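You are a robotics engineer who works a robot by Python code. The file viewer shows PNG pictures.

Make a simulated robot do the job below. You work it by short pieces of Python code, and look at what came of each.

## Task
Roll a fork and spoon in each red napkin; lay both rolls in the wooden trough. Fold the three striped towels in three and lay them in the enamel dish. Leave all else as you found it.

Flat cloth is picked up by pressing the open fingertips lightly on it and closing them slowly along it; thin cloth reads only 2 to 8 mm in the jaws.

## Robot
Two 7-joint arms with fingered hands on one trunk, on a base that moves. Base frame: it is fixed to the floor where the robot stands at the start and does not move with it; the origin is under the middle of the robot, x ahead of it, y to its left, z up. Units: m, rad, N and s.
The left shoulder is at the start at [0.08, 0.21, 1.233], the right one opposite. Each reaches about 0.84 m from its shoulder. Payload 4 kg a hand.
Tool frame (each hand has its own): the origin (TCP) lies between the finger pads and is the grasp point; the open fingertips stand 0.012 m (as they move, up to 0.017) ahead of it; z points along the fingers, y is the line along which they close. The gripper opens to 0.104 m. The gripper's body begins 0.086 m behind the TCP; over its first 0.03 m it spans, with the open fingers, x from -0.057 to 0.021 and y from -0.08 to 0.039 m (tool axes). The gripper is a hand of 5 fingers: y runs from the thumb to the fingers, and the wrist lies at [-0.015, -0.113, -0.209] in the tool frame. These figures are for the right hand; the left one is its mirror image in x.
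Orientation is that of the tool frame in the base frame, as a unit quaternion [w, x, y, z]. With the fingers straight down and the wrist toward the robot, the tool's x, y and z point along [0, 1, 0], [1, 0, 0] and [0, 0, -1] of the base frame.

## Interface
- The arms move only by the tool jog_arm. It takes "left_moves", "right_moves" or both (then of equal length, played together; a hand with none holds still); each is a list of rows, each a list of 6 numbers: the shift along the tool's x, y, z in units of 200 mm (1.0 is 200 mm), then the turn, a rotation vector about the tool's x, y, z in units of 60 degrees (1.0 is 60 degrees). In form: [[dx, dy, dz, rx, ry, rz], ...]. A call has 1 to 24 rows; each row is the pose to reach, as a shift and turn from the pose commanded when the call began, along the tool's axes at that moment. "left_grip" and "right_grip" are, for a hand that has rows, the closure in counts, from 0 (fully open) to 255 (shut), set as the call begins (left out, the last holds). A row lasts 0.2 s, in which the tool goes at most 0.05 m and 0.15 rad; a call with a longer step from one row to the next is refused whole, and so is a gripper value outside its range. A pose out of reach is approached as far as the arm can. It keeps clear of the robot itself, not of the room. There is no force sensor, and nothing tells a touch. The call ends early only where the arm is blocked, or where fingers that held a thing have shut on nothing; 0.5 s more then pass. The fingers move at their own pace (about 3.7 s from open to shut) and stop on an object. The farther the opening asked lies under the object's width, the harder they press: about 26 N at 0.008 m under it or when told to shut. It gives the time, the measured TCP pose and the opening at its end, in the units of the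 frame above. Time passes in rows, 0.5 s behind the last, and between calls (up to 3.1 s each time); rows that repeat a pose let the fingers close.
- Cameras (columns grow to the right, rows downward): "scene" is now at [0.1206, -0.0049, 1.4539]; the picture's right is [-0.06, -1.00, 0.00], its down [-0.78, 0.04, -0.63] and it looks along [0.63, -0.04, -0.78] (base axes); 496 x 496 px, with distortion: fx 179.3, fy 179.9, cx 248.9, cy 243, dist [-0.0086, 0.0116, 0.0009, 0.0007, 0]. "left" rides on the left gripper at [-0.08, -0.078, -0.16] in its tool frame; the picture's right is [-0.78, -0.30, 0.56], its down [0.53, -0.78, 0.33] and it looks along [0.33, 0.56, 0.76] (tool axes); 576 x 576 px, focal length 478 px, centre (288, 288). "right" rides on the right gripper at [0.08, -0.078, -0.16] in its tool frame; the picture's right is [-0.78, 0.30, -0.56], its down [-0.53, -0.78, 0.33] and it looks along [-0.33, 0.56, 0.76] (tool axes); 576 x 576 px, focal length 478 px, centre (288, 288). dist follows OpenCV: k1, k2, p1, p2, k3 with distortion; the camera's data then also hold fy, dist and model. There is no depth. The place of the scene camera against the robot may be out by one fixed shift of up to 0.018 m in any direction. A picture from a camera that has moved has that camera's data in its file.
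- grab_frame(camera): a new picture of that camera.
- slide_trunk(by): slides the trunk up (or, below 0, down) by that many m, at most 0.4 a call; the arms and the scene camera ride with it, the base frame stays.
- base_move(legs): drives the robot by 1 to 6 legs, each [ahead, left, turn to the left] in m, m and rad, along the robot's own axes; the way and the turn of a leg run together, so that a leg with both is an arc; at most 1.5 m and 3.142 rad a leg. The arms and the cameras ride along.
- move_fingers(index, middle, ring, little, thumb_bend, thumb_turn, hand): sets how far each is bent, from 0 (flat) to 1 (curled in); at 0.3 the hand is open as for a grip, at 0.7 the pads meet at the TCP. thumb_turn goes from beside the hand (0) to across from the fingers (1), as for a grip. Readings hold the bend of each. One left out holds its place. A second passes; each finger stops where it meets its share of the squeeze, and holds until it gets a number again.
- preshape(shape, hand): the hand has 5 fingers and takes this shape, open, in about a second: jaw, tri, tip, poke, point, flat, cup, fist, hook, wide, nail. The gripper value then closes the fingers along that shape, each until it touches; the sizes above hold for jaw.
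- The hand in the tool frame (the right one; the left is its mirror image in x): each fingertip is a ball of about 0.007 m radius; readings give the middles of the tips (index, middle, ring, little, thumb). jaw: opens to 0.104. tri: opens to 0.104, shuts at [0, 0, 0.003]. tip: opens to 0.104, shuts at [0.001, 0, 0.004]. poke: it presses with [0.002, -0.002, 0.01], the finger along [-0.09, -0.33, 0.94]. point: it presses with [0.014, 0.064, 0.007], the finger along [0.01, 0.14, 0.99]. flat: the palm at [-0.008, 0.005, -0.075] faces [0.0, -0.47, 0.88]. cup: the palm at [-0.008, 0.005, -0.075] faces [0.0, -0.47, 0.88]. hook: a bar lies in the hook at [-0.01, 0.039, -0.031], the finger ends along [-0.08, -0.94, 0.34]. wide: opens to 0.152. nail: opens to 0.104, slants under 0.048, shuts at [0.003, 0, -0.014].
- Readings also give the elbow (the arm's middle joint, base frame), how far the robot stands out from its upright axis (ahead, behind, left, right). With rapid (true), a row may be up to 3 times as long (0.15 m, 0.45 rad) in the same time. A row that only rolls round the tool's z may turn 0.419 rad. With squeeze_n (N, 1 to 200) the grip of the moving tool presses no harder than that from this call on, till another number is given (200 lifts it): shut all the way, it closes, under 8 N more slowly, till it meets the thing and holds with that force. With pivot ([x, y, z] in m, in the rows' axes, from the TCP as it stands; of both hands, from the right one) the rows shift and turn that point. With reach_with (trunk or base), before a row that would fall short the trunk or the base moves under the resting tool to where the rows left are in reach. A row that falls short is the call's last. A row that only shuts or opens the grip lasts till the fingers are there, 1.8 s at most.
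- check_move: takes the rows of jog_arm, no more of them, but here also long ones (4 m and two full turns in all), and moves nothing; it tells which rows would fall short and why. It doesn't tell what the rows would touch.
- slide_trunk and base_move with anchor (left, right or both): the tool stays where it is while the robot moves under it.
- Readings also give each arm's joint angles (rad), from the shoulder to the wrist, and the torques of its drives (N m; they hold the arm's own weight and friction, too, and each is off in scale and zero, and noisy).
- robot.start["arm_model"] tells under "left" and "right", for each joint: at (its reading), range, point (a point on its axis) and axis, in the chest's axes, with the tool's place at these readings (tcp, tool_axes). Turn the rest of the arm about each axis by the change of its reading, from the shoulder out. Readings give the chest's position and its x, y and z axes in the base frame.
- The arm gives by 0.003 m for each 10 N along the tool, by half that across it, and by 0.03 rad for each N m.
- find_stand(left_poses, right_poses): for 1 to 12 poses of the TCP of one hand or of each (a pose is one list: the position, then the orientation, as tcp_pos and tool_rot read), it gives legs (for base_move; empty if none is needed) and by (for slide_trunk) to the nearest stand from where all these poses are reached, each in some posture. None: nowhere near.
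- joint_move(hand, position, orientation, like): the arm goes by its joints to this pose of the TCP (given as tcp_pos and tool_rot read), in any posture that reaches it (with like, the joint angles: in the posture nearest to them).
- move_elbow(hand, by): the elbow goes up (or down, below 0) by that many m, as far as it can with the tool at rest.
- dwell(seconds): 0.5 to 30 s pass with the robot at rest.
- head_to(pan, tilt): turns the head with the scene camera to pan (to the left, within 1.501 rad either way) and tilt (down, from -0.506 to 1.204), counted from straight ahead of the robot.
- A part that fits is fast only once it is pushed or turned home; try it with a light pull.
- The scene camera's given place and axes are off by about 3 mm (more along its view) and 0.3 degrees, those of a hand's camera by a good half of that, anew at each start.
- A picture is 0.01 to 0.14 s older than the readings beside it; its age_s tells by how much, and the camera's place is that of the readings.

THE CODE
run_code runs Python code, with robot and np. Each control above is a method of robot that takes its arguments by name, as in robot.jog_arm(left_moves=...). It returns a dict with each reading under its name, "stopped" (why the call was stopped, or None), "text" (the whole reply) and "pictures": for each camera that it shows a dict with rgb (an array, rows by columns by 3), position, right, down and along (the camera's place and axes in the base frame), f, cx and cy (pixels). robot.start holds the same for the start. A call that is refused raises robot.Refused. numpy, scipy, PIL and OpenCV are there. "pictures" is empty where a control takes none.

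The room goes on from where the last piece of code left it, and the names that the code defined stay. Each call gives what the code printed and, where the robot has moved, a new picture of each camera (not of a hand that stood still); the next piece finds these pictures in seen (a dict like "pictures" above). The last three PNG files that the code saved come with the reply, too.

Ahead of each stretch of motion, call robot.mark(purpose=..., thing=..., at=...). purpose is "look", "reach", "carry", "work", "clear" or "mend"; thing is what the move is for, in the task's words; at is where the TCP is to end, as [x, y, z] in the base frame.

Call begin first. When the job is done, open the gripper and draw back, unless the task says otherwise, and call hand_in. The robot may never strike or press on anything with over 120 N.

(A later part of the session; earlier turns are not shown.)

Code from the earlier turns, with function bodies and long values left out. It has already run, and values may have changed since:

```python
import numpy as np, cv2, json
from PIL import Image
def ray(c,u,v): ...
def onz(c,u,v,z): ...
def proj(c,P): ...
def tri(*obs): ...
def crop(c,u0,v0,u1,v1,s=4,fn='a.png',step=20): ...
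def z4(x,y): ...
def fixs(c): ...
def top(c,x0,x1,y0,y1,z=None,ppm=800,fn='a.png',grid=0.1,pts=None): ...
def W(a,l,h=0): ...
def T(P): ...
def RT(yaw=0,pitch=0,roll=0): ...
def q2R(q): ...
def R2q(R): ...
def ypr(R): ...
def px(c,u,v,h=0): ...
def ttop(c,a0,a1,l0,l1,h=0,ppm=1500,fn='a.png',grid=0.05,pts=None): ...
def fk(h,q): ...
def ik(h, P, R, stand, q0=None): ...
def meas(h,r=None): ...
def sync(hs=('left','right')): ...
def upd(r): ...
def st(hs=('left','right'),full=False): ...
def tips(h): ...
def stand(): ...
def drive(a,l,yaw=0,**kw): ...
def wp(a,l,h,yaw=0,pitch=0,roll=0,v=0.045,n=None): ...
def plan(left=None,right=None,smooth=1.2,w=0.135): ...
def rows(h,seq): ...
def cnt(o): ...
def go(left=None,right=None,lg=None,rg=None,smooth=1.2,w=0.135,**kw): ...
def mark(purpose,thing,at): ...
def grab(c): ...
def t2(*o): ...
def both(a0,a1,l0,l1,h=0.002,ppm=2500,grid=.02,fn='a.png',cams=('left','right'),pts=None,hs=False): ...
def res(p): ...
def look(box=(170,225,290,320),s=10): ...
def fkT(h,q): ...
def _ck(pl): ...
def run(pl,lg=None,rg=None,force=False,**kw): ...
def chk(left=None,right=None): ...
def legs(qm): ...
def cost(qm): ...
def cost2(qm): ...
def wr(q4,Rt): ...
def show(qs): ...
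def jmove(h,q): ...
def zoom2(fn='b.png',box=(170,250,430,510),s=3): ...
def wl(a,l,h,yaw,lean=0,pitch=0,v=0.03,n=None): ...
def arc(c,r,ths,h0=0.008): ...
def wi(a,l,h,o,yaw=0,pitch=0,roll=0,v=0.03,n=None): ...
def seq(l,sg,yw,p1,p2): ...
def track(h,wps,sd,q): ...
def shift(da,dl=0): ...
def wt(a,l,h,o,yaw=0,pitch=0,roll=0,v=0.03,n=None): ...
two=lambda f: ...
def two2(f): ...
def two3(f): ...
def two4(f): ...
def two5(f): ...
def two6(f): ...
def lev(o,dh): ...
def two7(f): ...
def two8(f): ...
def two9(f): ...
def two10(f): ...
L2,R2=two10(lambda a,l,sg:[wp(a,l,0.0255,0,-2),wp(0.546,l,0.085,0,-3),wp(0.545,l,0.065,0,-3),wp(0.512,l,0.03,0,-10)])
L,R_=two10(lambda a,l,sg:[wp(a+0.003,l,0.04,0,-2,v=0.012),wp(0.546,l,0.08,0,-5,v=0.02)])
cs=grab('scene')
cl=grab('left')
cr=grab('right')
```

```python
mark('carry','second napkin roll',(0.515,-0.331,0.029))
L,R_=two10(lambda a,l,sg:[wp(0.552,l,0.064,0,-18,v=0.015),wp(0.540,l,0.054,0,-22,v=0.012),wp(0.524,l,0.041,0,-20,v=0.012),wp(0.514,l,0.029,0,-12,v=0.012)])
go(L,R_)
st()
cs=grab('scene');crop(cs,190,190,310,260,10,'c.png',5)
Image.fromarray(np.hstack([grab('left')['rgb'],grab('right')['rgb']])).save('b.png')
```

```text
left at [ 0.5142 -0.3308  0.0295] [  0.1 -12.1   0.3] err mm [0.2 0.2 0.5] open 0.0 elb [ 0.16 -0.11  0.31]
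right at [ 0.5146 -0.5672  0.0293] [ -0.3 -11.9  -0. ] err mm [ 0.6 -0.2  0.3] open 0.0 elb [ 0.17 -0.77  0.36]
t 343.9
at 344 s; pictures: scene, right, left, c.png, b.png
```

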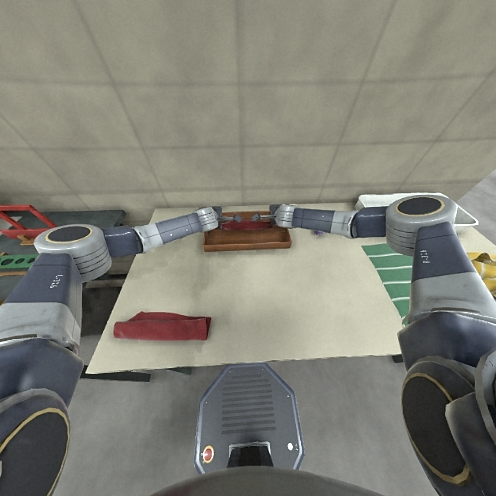

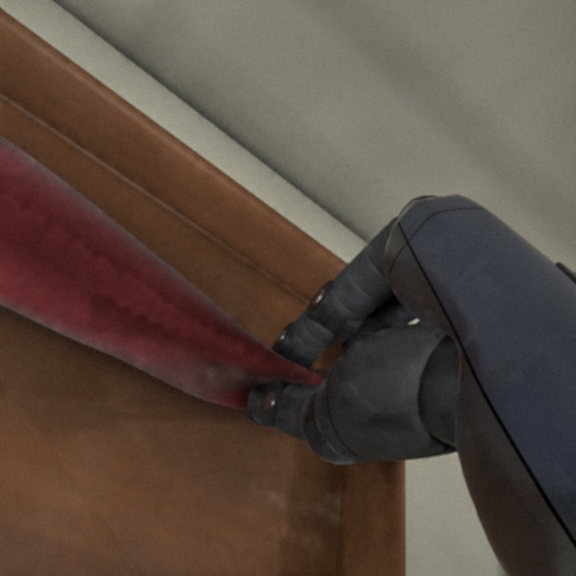

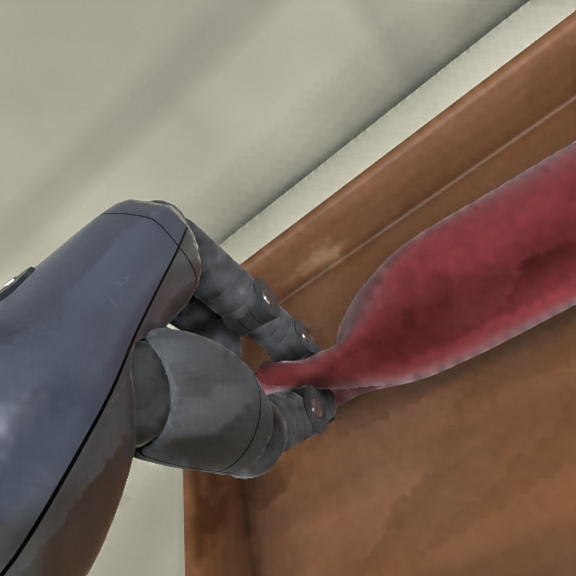

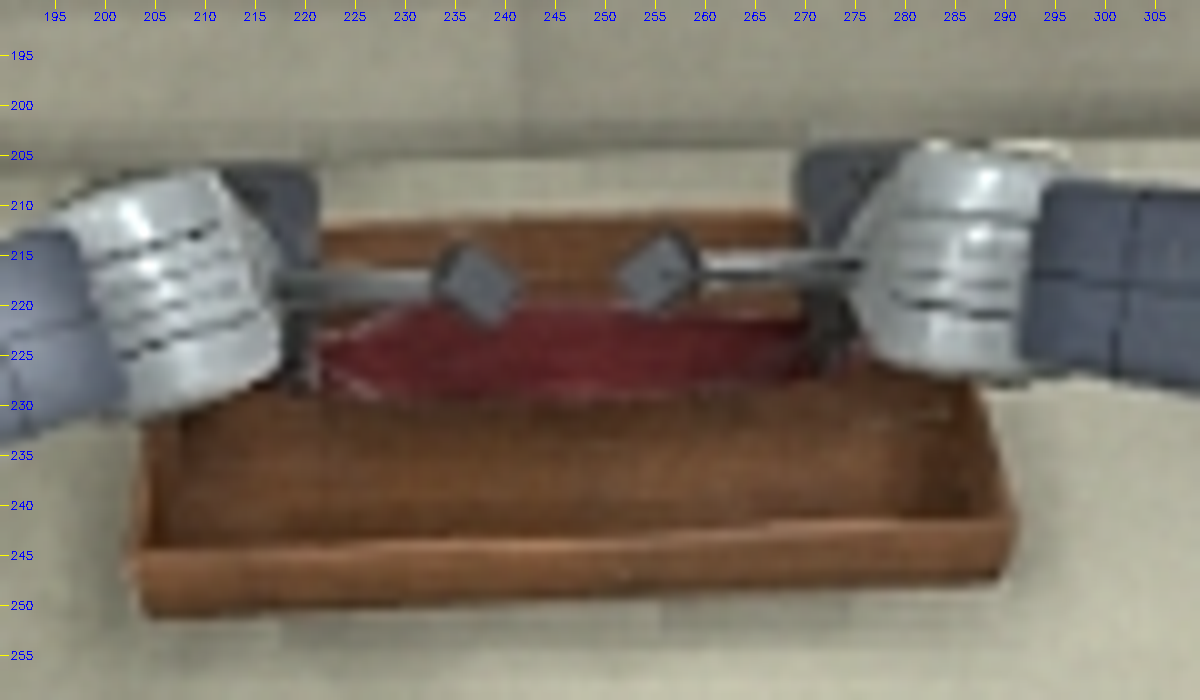

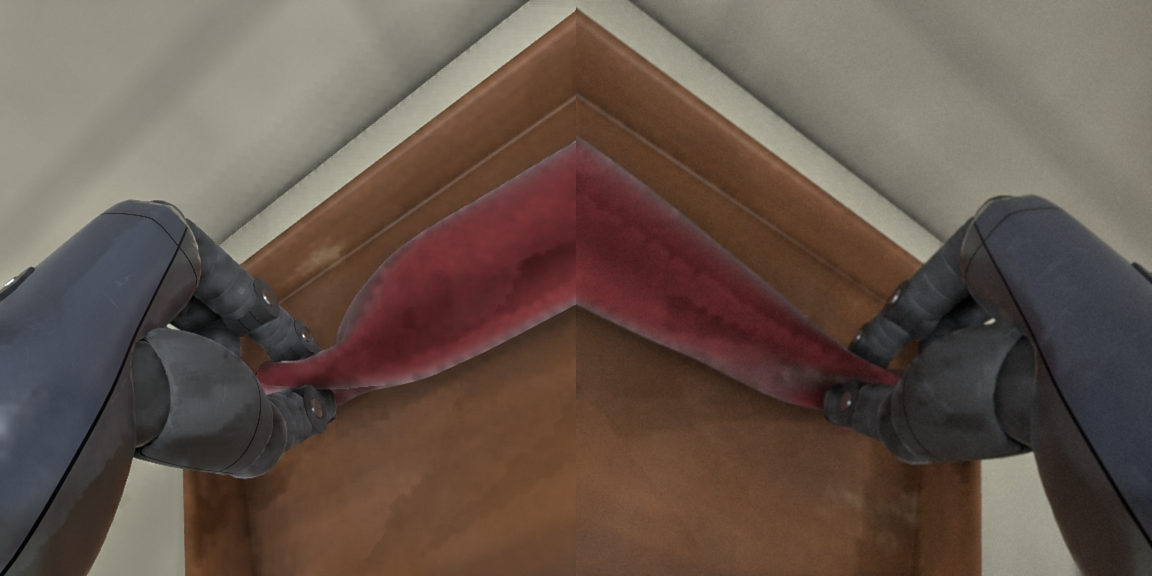

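```python
L,R_=two10(lambda a,l,sg:[wp(0.526,l,0.027,0,-3,v=0.008)])
go(L,R_,smooth=0.6)
mark('clear','second napkin roll',(0.50,-0.331,0.10))
L,R_=two10(lambda a,l,sg:[wp(0.526,l,0.0275,0,-3,n=5),wp(0.526,l,0.05,0,-3,n=2.5),wp(0.50,l,0.10,0,-3,n=2.5)])
go(L,R_,lg=0.05,rg=0.05,smooth=0.7)
st()
cs=grab('scene');crop(cs,190,190,310,260,10,'c.png',5)
both(0.38,0.62,-0.64,-0.26,0.022,1700,0.02,'a.png',hs=True)
ttop(cs,0.0,0.24,-0.38,0.02,0.012,3000,'b.png',0.02)
```

```text
left at [ 0.4998 -0.3315  0.0999] [ 0.1 -3.3  0.3] err mm [-0.2 -0.5 -0.1] open 0.0505 elb [ 0.17 -0.1   0.37]
right at [ 0.5006 -0.5668  0.1006] [-0.4 -3.1 -0.2] err mm [0.6 0.2 0.6] open 0.0508 elb [ 0.17 -0.77  0.42]
t 348.8
at 349 s; pictures: scene, right, left, c.png, a.png, b.png
```

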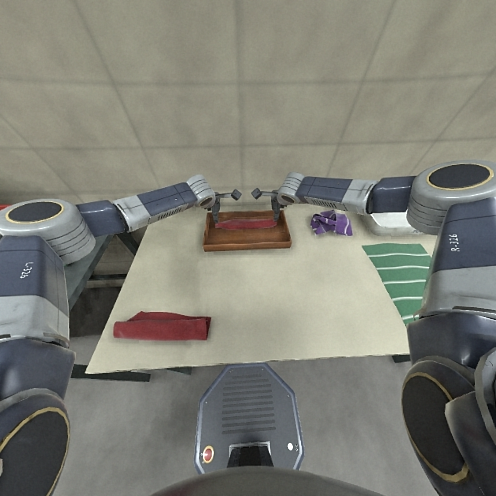

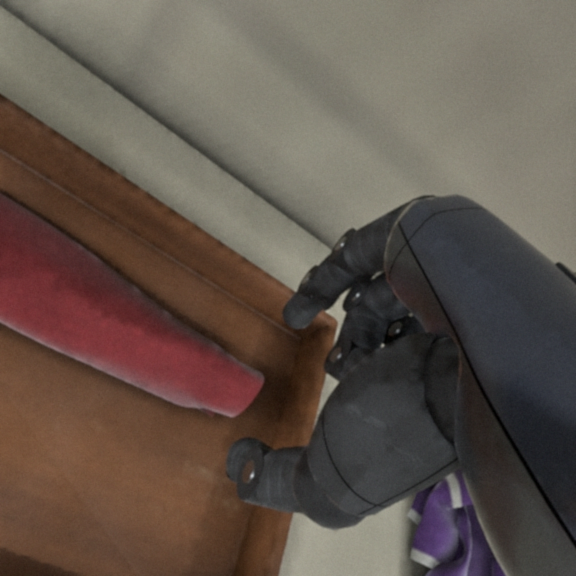

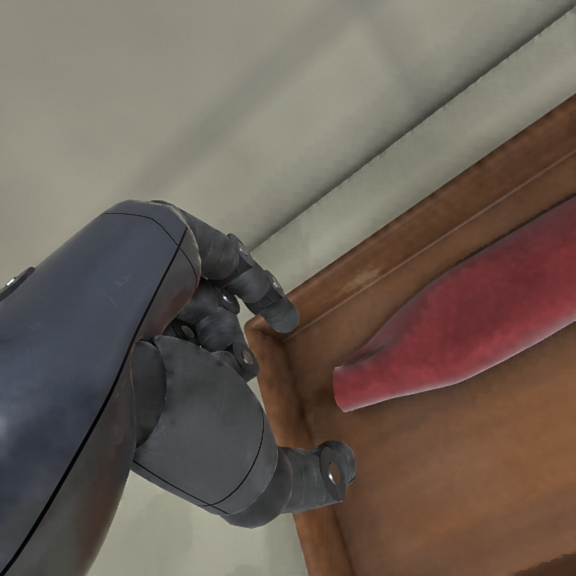

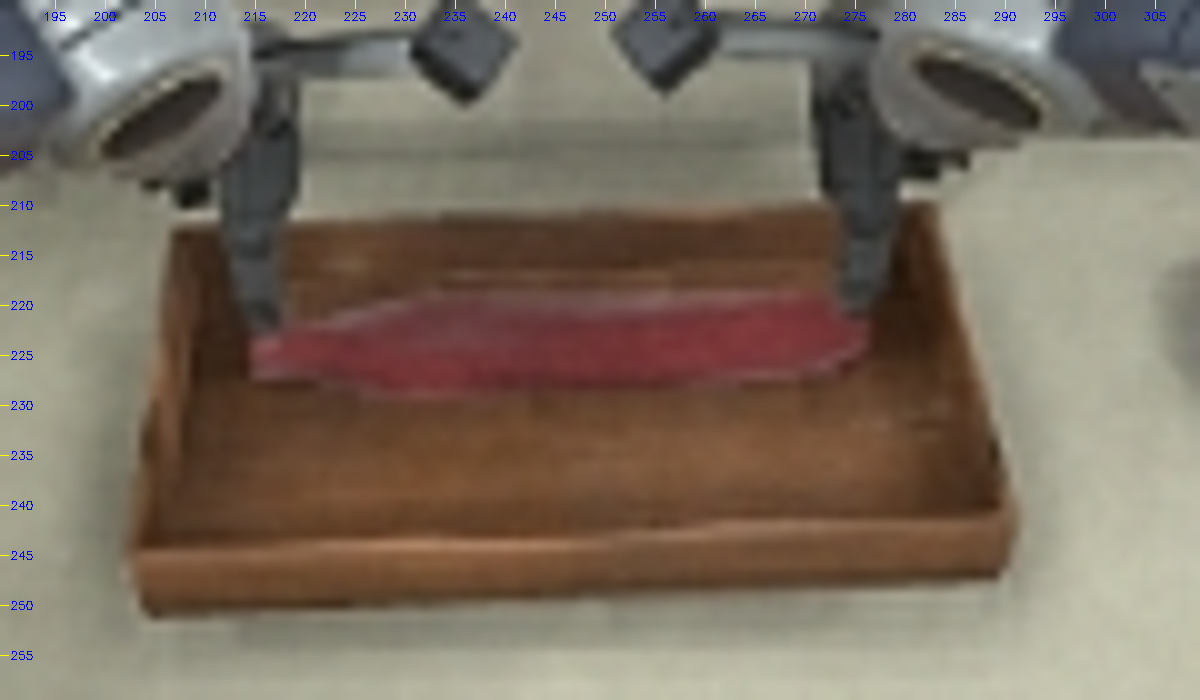

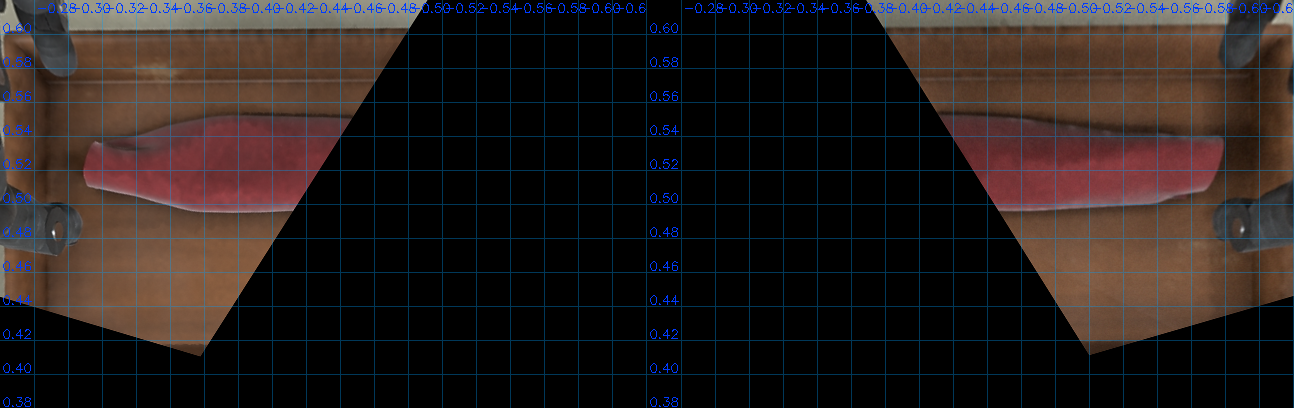

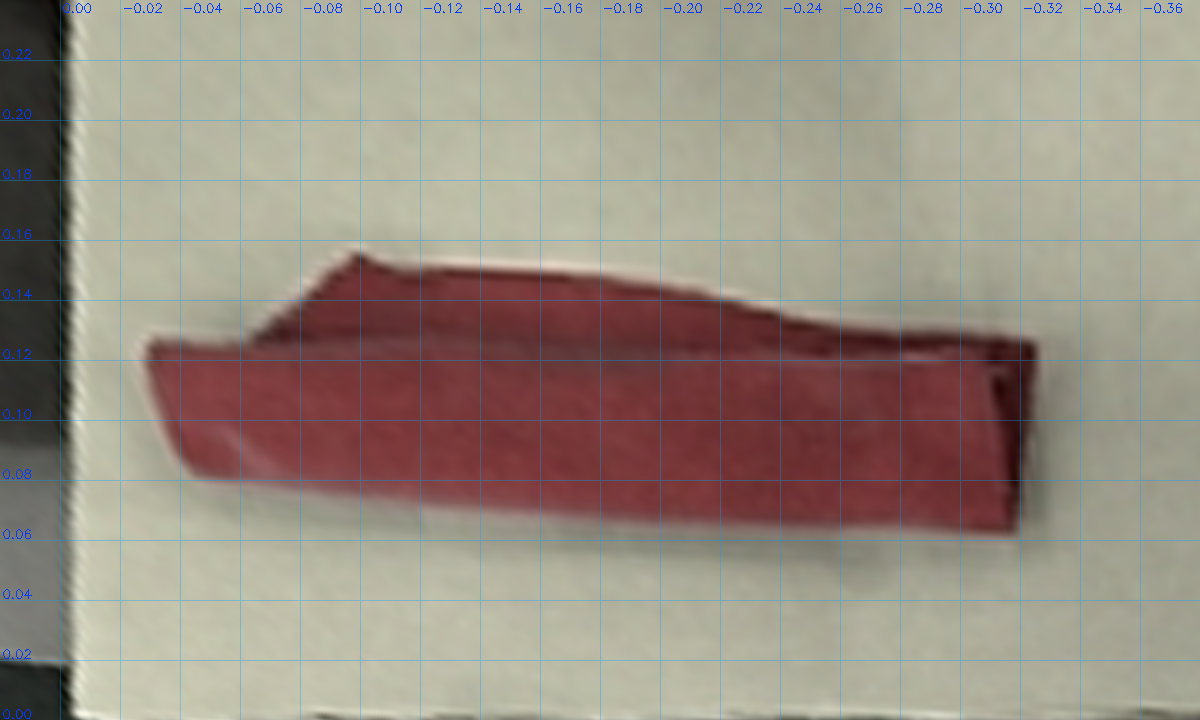

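```python
mark('reach','first napkin roll',(0.22,-0.06,0.10))
r=drive(-0.46,-0.16)
print(r['stopped']);st()
cs=grab('scene');ttop(cs,-0.02,0.24,-0.38,0.02,0.012,3000,'b.png',0.02)
```

```text
stand [-0.4524 -0.1621  1.2329  0.0573]
None
left at [ 0.2316 -0.0758  0.1003] [-0.5 -3.3  0.3] err mm [0. 0. 0.] open 0.0505 elb [-0.1   0.16  0.37]
right at [ 0.2299 -0.3113  0.1006] [-1.1 -3.1 -0.1] err mm [0. 0. 0.] open 0.0508 elb [-0.11 -0.51  0.42]
t 351.8
at 352 s; pictures: scene, right, left, b.png
```

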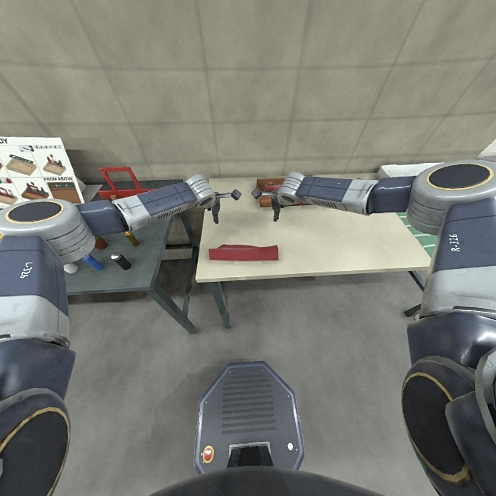

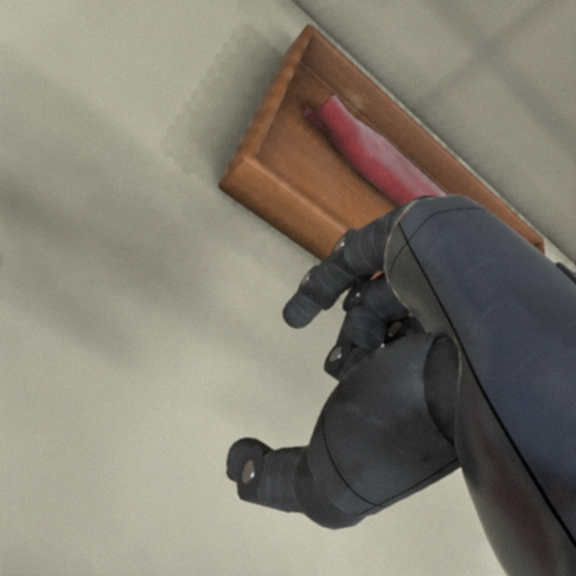

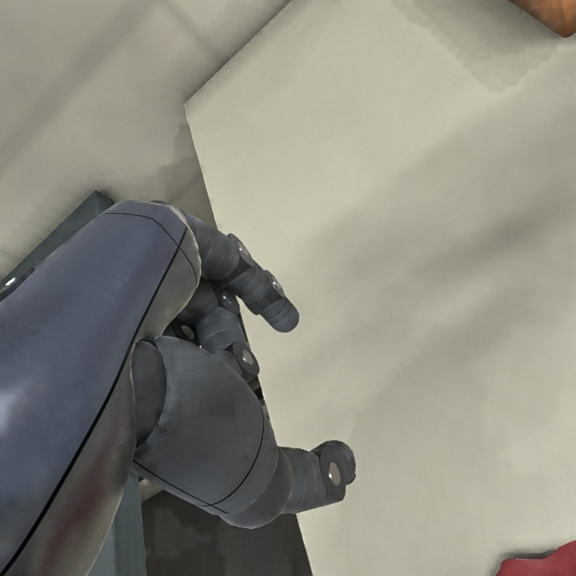

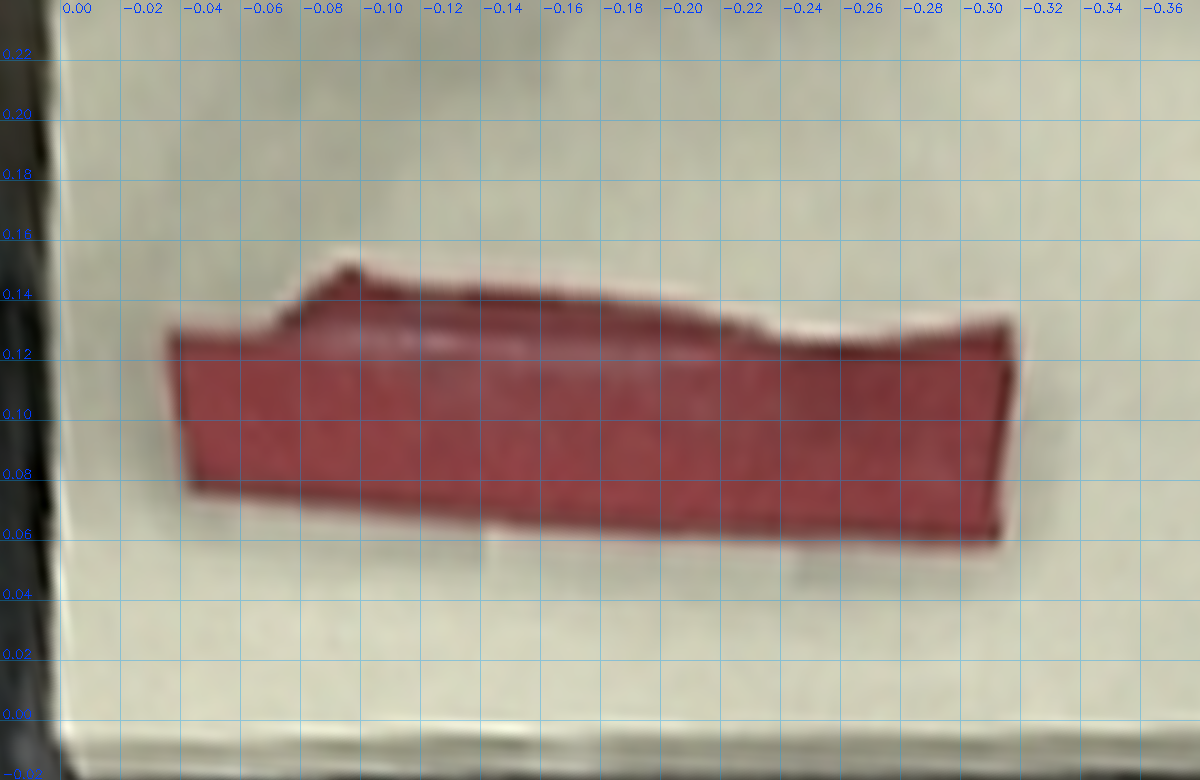

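```python
mark('reach','first napkin roll, far fold',(0.102,-0.057,0.055))
go([wp(0.13,-0.06,0.085,0,-1,v=0.04),wp(0.103,-0.057,0.058,0,-0.8,v=0.025)],[wp(0.13,-0.299,0.085,0,-1,v=0.04),wp(0.10,-0.296,0.058,0,-0.8,v=0.025)],lg=0.03,rg=0.03)
st()
both(0.02,0.2,-0.34,-0.01,0.012,2000,0.02,'a.png',hs=True)
```

```text
left at [ 0.1026 -0.0573  0.0578] [-0.1 -0.8 -0. ] err mm [-0.4 -0.3 -0.2] open 0.0297 elb [-0.13  0.22  0.36]
right at [ 0.0995 -0.2959  0.0578] [ 0.1 -1.   0.1] err mm [-0.5  0.1 -0.2] open 0.0265 elb [-0.13 -0.55  0.42]
t 353.6
at 354 s; pictures: scene, right, left, a.png
```

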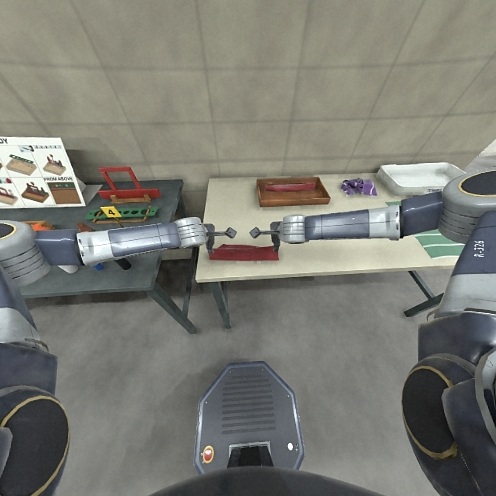

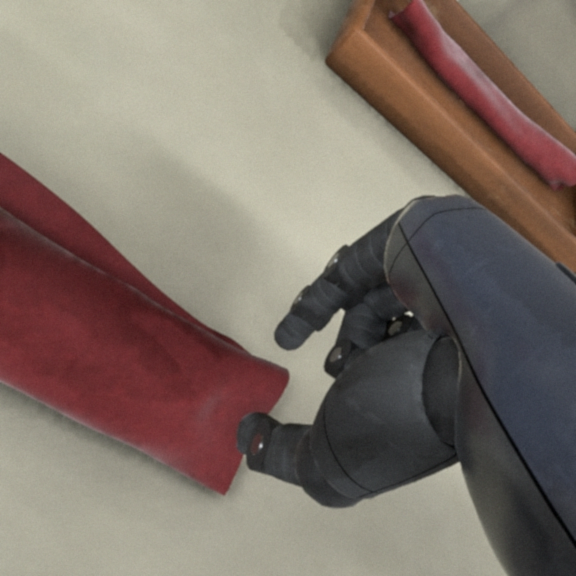

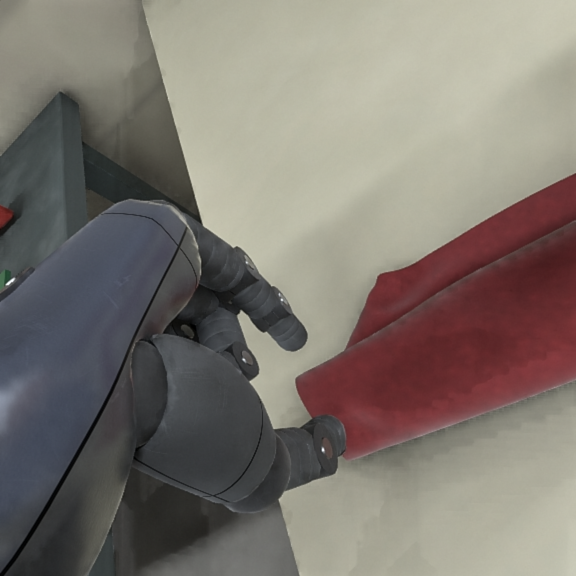

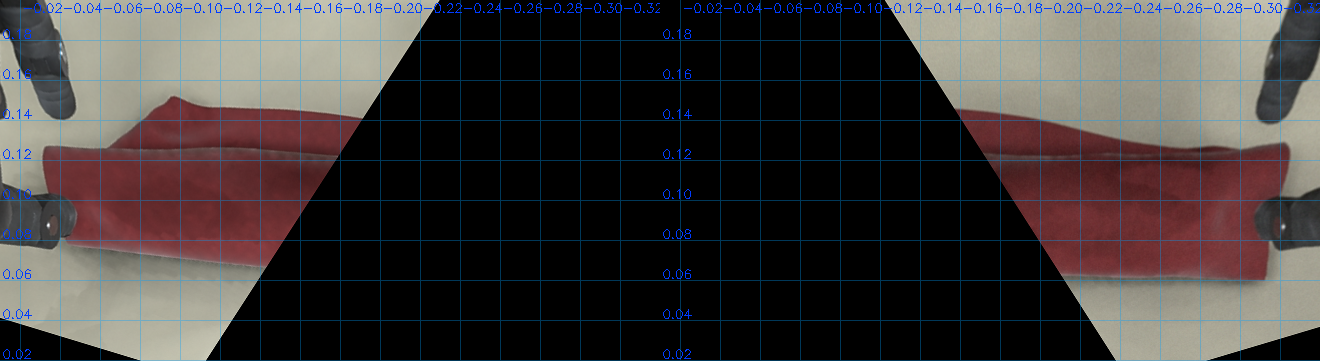

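```python
sync()
def two11(f): return f(0.1075,-0.056,1),f(0.104,-0.297,-1)
L,R_=two11(lambda a,l,sg:[wp(a,l,0.035,0,-0.8,v=0.015),wp(a,l,0.0075,0,-0.8,v=0.009)])
go(L,R_,lg=0.024,rg=0.027)
st();print(tips('left')[[0,4]],tips('right')[[0,4]])
both(0.02,0.2,-0.34,-0.01,0.005,2000,0.02,'a.png',hs=True)
```

```text
left at [ 0.1073 -0.0558  0.0124] [-0.1 -0.8 -0. ] err mm [-0.2  0.2  4.9] open 0.0243 elb [-0.13  0.21  0.32]
right at [ 0.1038 -0.2969  0.0114] [ 0.1 -1.1  0.2] err mm [-0.2  0.1  3.9] open 0.0262 elb [-0.12 -0.54  0.38]
t 355.3
[[ 0.1265 -0.0554  0.0079]
 [ 0.0878 -0.0565  0.0098]] [[ 0.124  -0.2972  0.0085]
 [ 0.0833 -0.2964  0.008 ]]
at 355 s; pictures: scene, right, left, a.png
```

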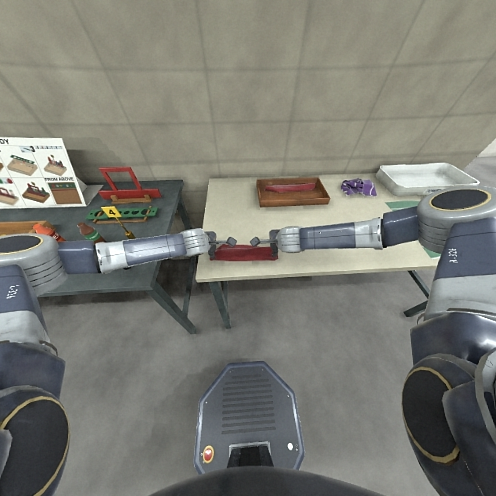

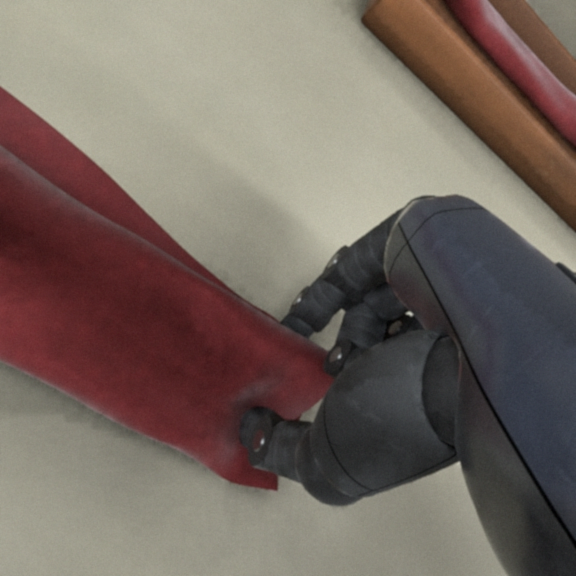

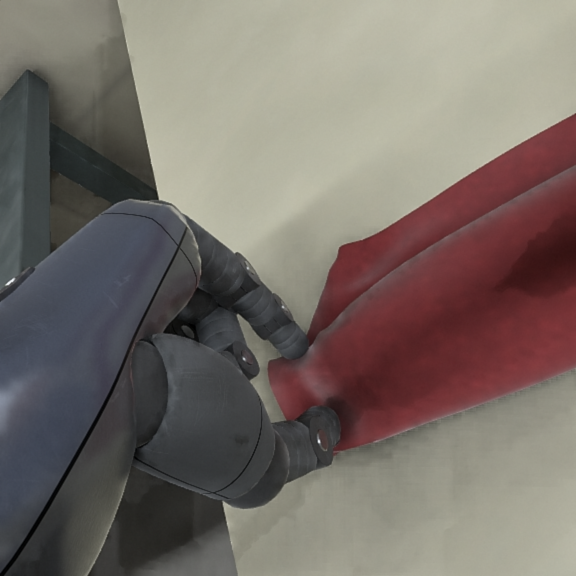

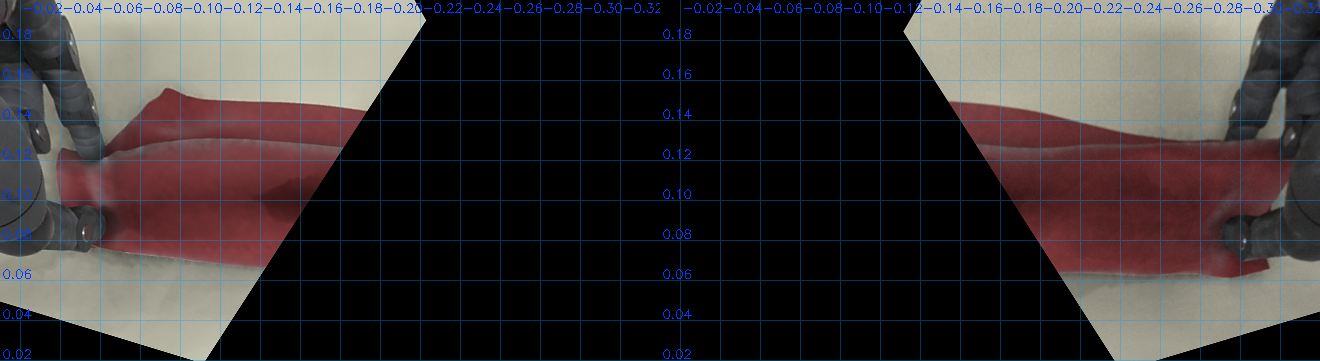

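```python
L,R_=two11(lambda a,l,sg:[wp(a,l,0.0075,0,-0.8,n=6)])
go(L,R_,lg=0,rg=0,smooth=0.01,squeeze_n=10)
st()
mark('work','first napkin roll, turn back',(0.15,-0.056,0.058))
L,R_=two11(lambda a,l,sg:[wp(a+0.008,l,0.02,0,0,v=0.012),wp(0.135,l,0.036,0,0,v=0.02),wp(0.15,l+0.001*sg,0.06,0,-5,v=0.015)])
go(L,R_)
st()
cs=grab('scene');crop(cs,190,205,300,275,10,'c.png',5)
Image.fromarray(np.hstack([grab('left')['rgb'],grab('right')['rgb']])).save('b.png')
```

```text
left at [ 0.1075 -0.0567  0.0126] [-0.1 -0.9 -0.1] err mm [ 0.  -0.7  5.1] open 0.0 elb [-0.13  0.21  0.32]
right at [ 0.104  -0.2965  0.011 ] [ 0.1 -0.7  0.1] err mm [-0.   0.5  3.5] open 0.0008 elb [-0.12 -0.54  0.38]
t 358.3
left at [ 0.1505 -0.0551  0.0602] [-0.1 -4.9  0. ] err mm [ 0.5 -0.1  0.2] open 0.001 elb [-0.13  0.21  0.35]
right at [ 0.1502 -0.2975  0.0606] [-0.  -4.7 -0.1] err mm [0.2 0.5 0.6] open 0.0 elb [-0.12 -0.53  0.41]
t 360.0
at 361 s; pictures: scene, right, left, c.png, b.png
```

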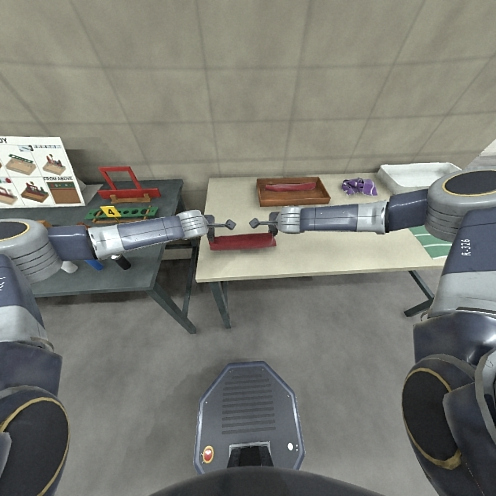

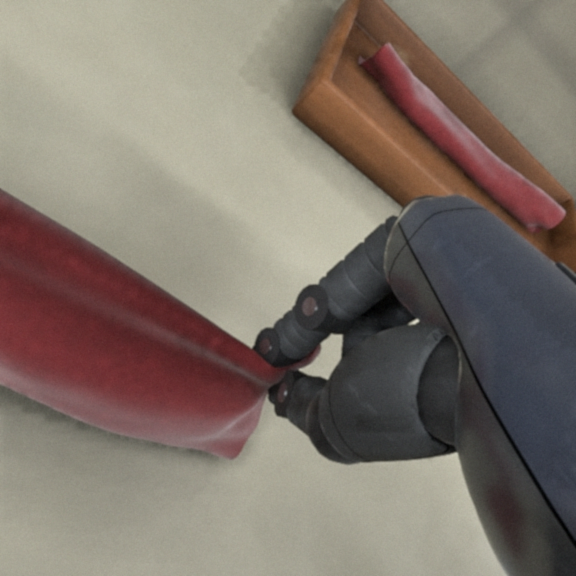

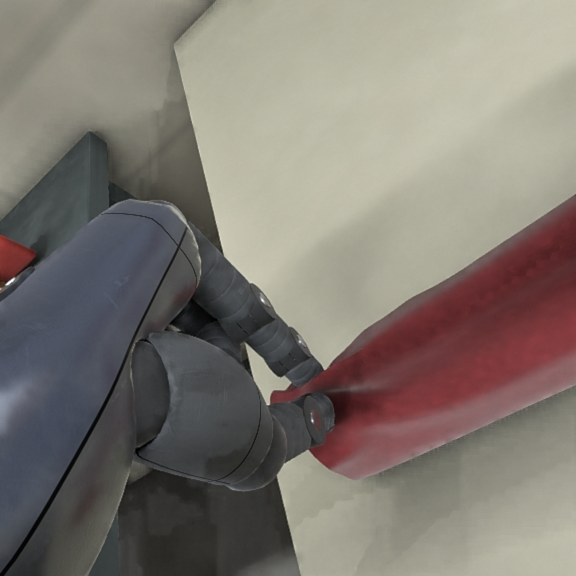

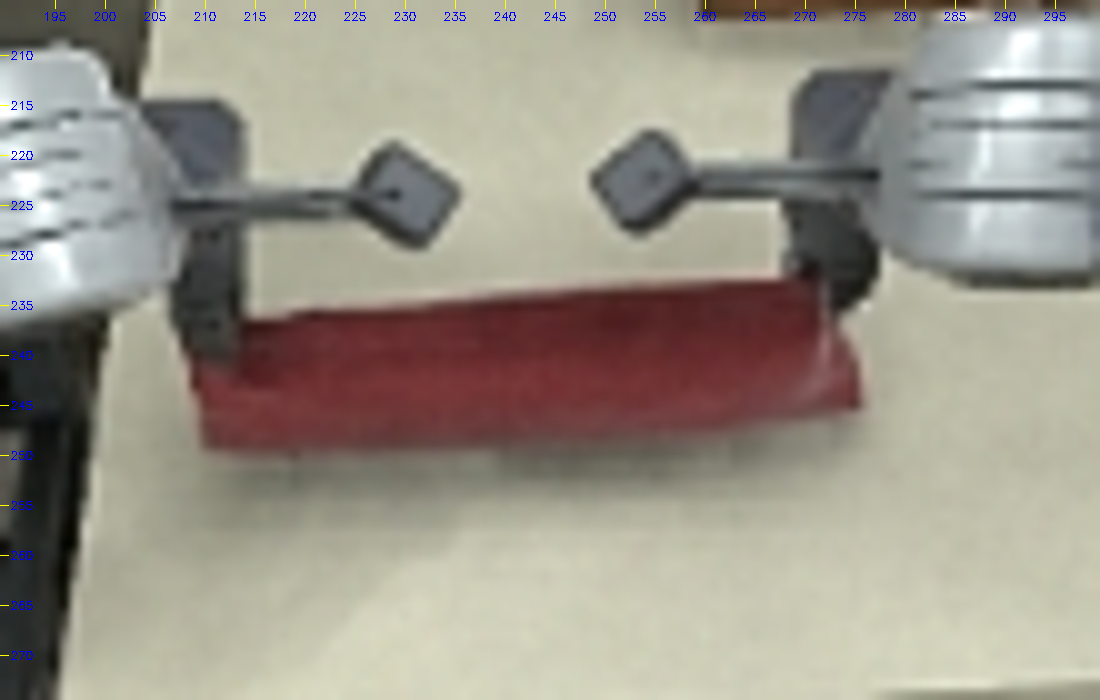

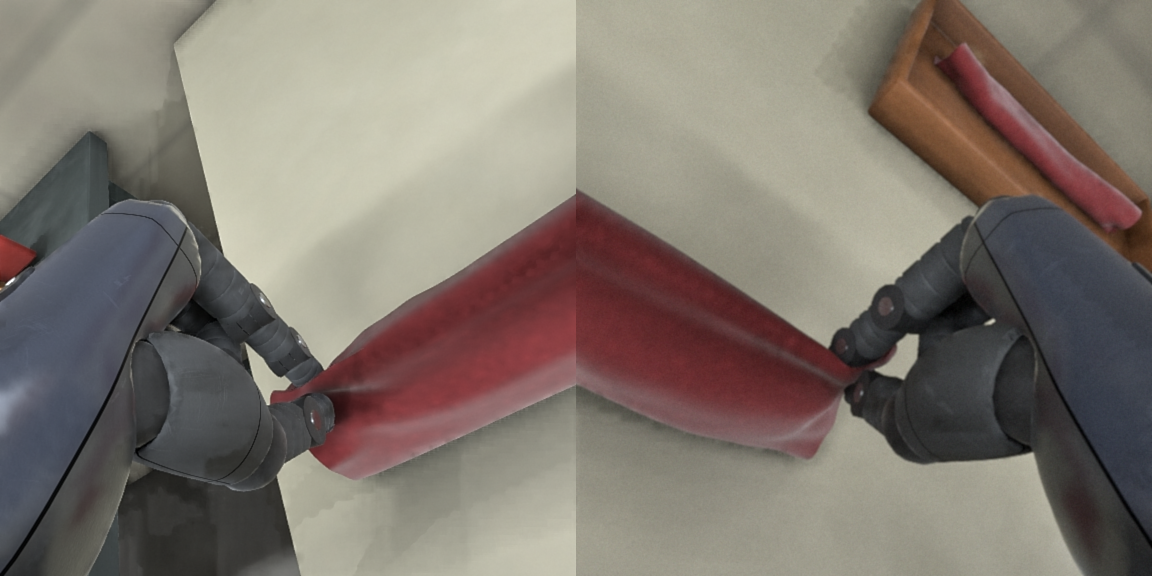

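```python
mark('work','first napkin roll, turn back',(0.078,-0.055,0.02))
L,R_=two11(lambda a,l,sg:[wp(0.125,l+0.001*sg,0.060,-2*sg,-12,v=0.018),wp(0.097,l+0.001*sg,0.045,-4*sg,-20,v=0.018),wp(0.080,l+0.001*sg,0.021,-5*sg,-26,v=0.015)])
go(L,R_)
st()
cs=grab('scene');crop(cs,190,205,300,275,10,'c.png',5)
both(0.02,0.24,-0.34,-0.01,0.005,2000,0.02,'a.png',hs=True)
```

```text
left at [ 0.0796 -0.0555  0.022 ] [ -5.  -25.7  -0. ] err mm [-0.4 -0.5  1. ] open 0.0008 elb [-0.18  0.25  0.27]
right at [ 0.0801 -0.2976  0.0216] [  4.7 -25.7  -0. ] err mm [0.1 0.4 0.6] open 0.0 elb [-0.17 -0.58  0.31]
t 362.4
at 362 s; pictures: scene, right, left, c.png, a.png
```

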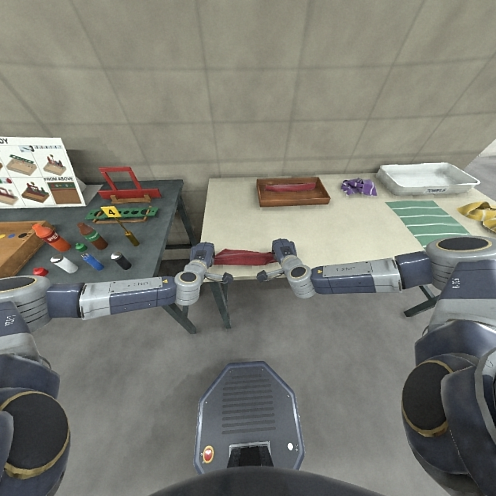

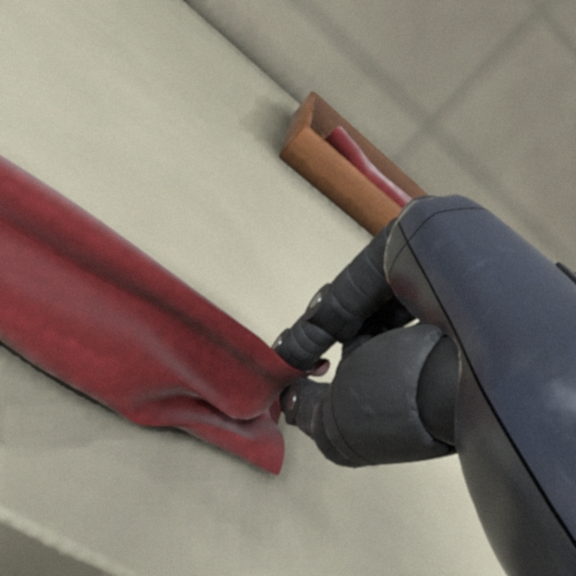

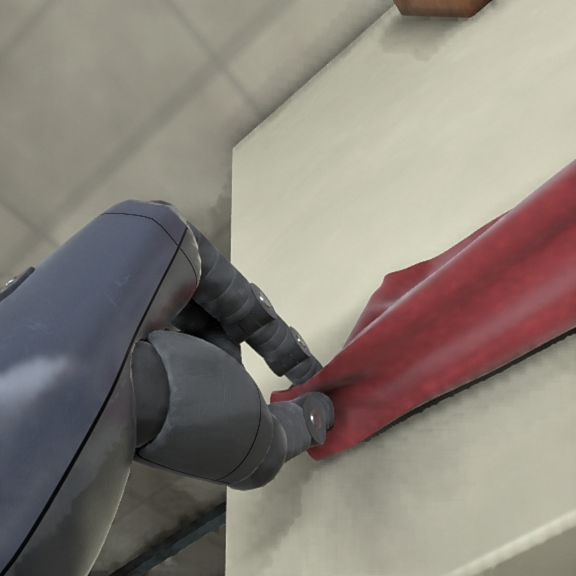

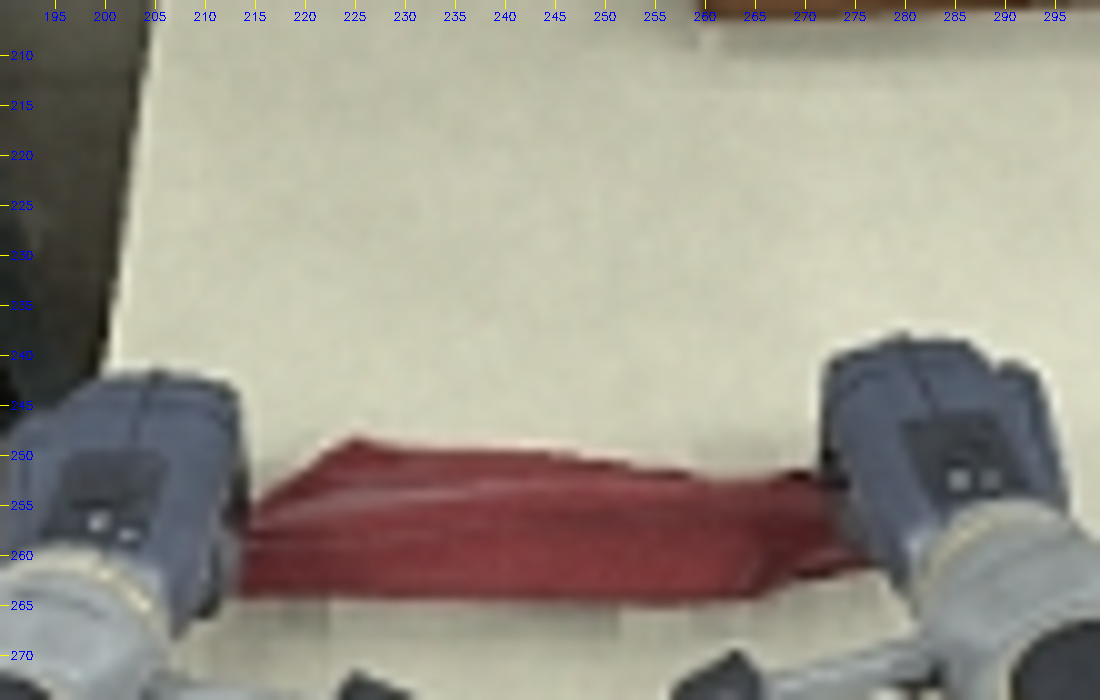

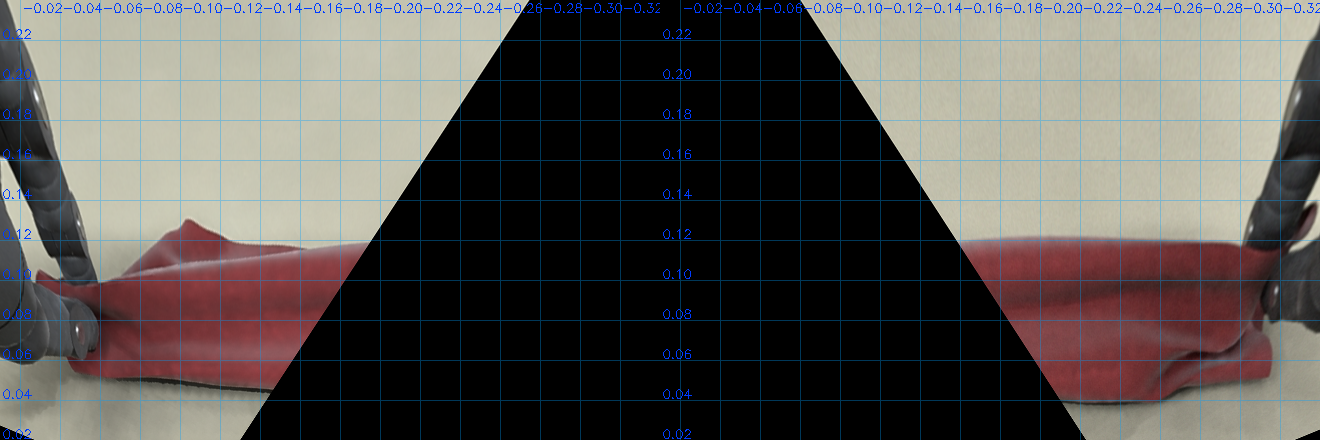

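```python
mark('mend','first napkin roll, flap',(0.16,-0.055,0.115))
L,R_=two11(lambda a,l,sg:[wp(0.09,l+0.001*sg,0.05,-4*sg,-24,v=0.02),wp(0.16,l+0.001*sg,0.115,-3*sg,-18,v=0.03)])
go(L,R_)
st()
cs=grab('scene');crop(cs,190,195,300,265,10,'c.png',5)
Image.fromarray(np.hstack([grab('left')['rgb'],grab('right')['rgb']])).save('b.png')
```

```text
left at [ 0.1606 -0.0556  0.1156] [ -3.  -18.1  -0.1] err mm [ 0.6 -0.6  0.6] open 0.001 elb [-0.14  0.23  0.36]
right at [ 0.1604 -0.2977  0.1153] [  3.1 -18.    0. ] err mm [0.4 0.3 0.3] open 0.0 elb [-0.14 -0.56  0.42]
t 364.1
at 366 s; pictures: scene, right, left, c.png, b.png
```

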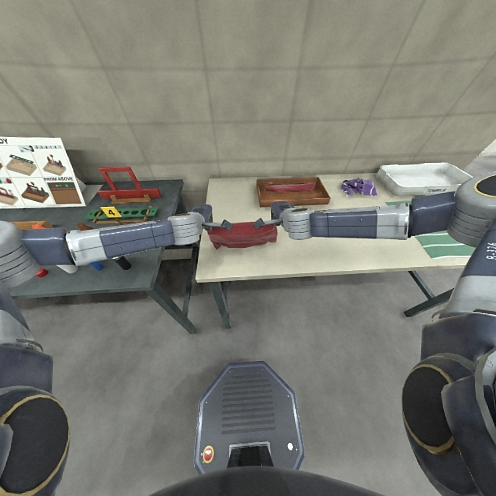

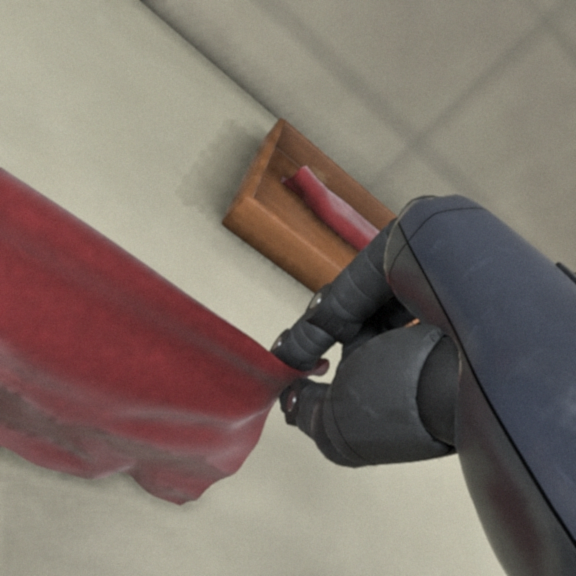

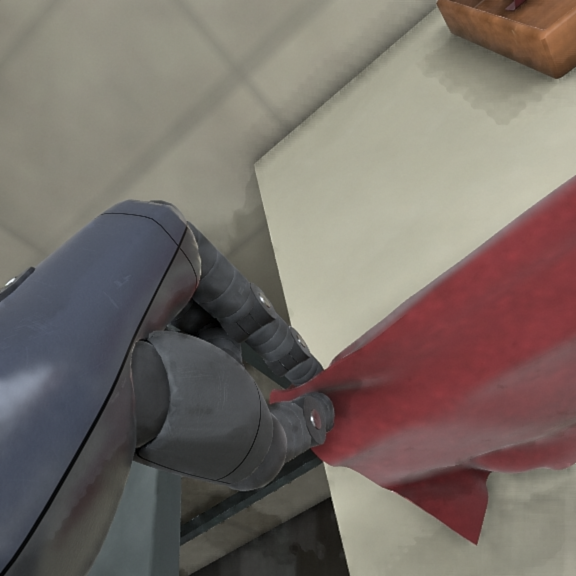

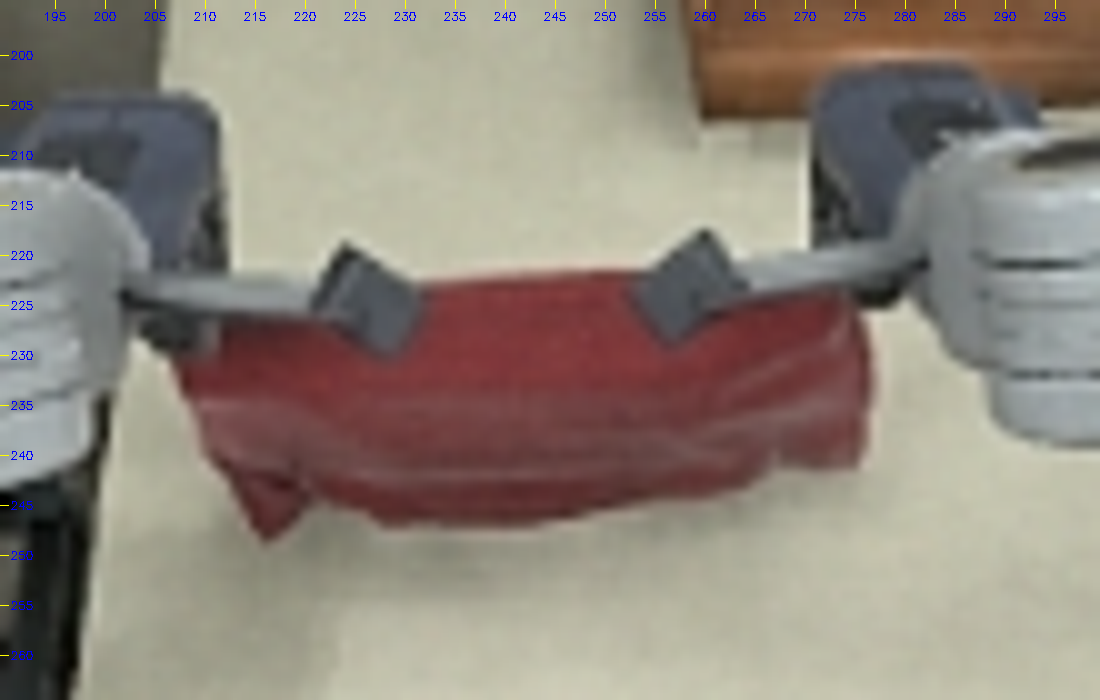

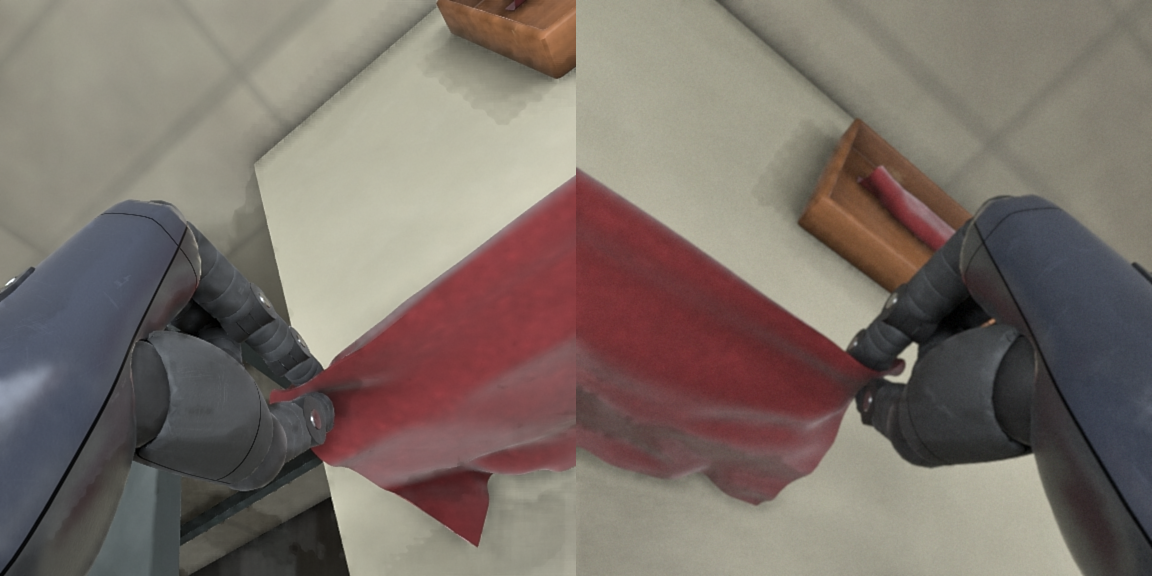

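```python
mark('carry','first napkin roll',(0.43,-0.33,0.195))
L,R_=two11(lambda a,l,sg:[wp(0.17,l+0.001*sg,0.195,0,-8,v=0.03)])
go(L,R_)
cs=grab('scene');crop(cs,190,175,300,255,10,'c.png',5)
r=drive(-0.19,-0.436)
print(r['stopped']);st()
cs=grab('scene');crop(cs,185,175,315,260,10,'a.png',5)
Image.fromarray(np.hstack([grab('left')['rgb'],grab('right')['rgb']])).save('b.png')
```

```text
stand [-0.1955 -0.435   1.2328 -0.3438]
None
left at [ 0.429  -0.329   0.1949] [-0.3 -7.8  0.1] err mm [0. 0. 0.] open 0.001 elb [ 0.13 -0.06  0.43]
right at [ 0.4279 -0.5716  0.1946] [-0.3 -7.7 -0.2] err mm [0. 0. 0.] open 0.0 elb [ 0.11 -0.83  0.43]
t 373.1
at 374 s; pictures: scene, right, left, c.png, a.png, b.png
```

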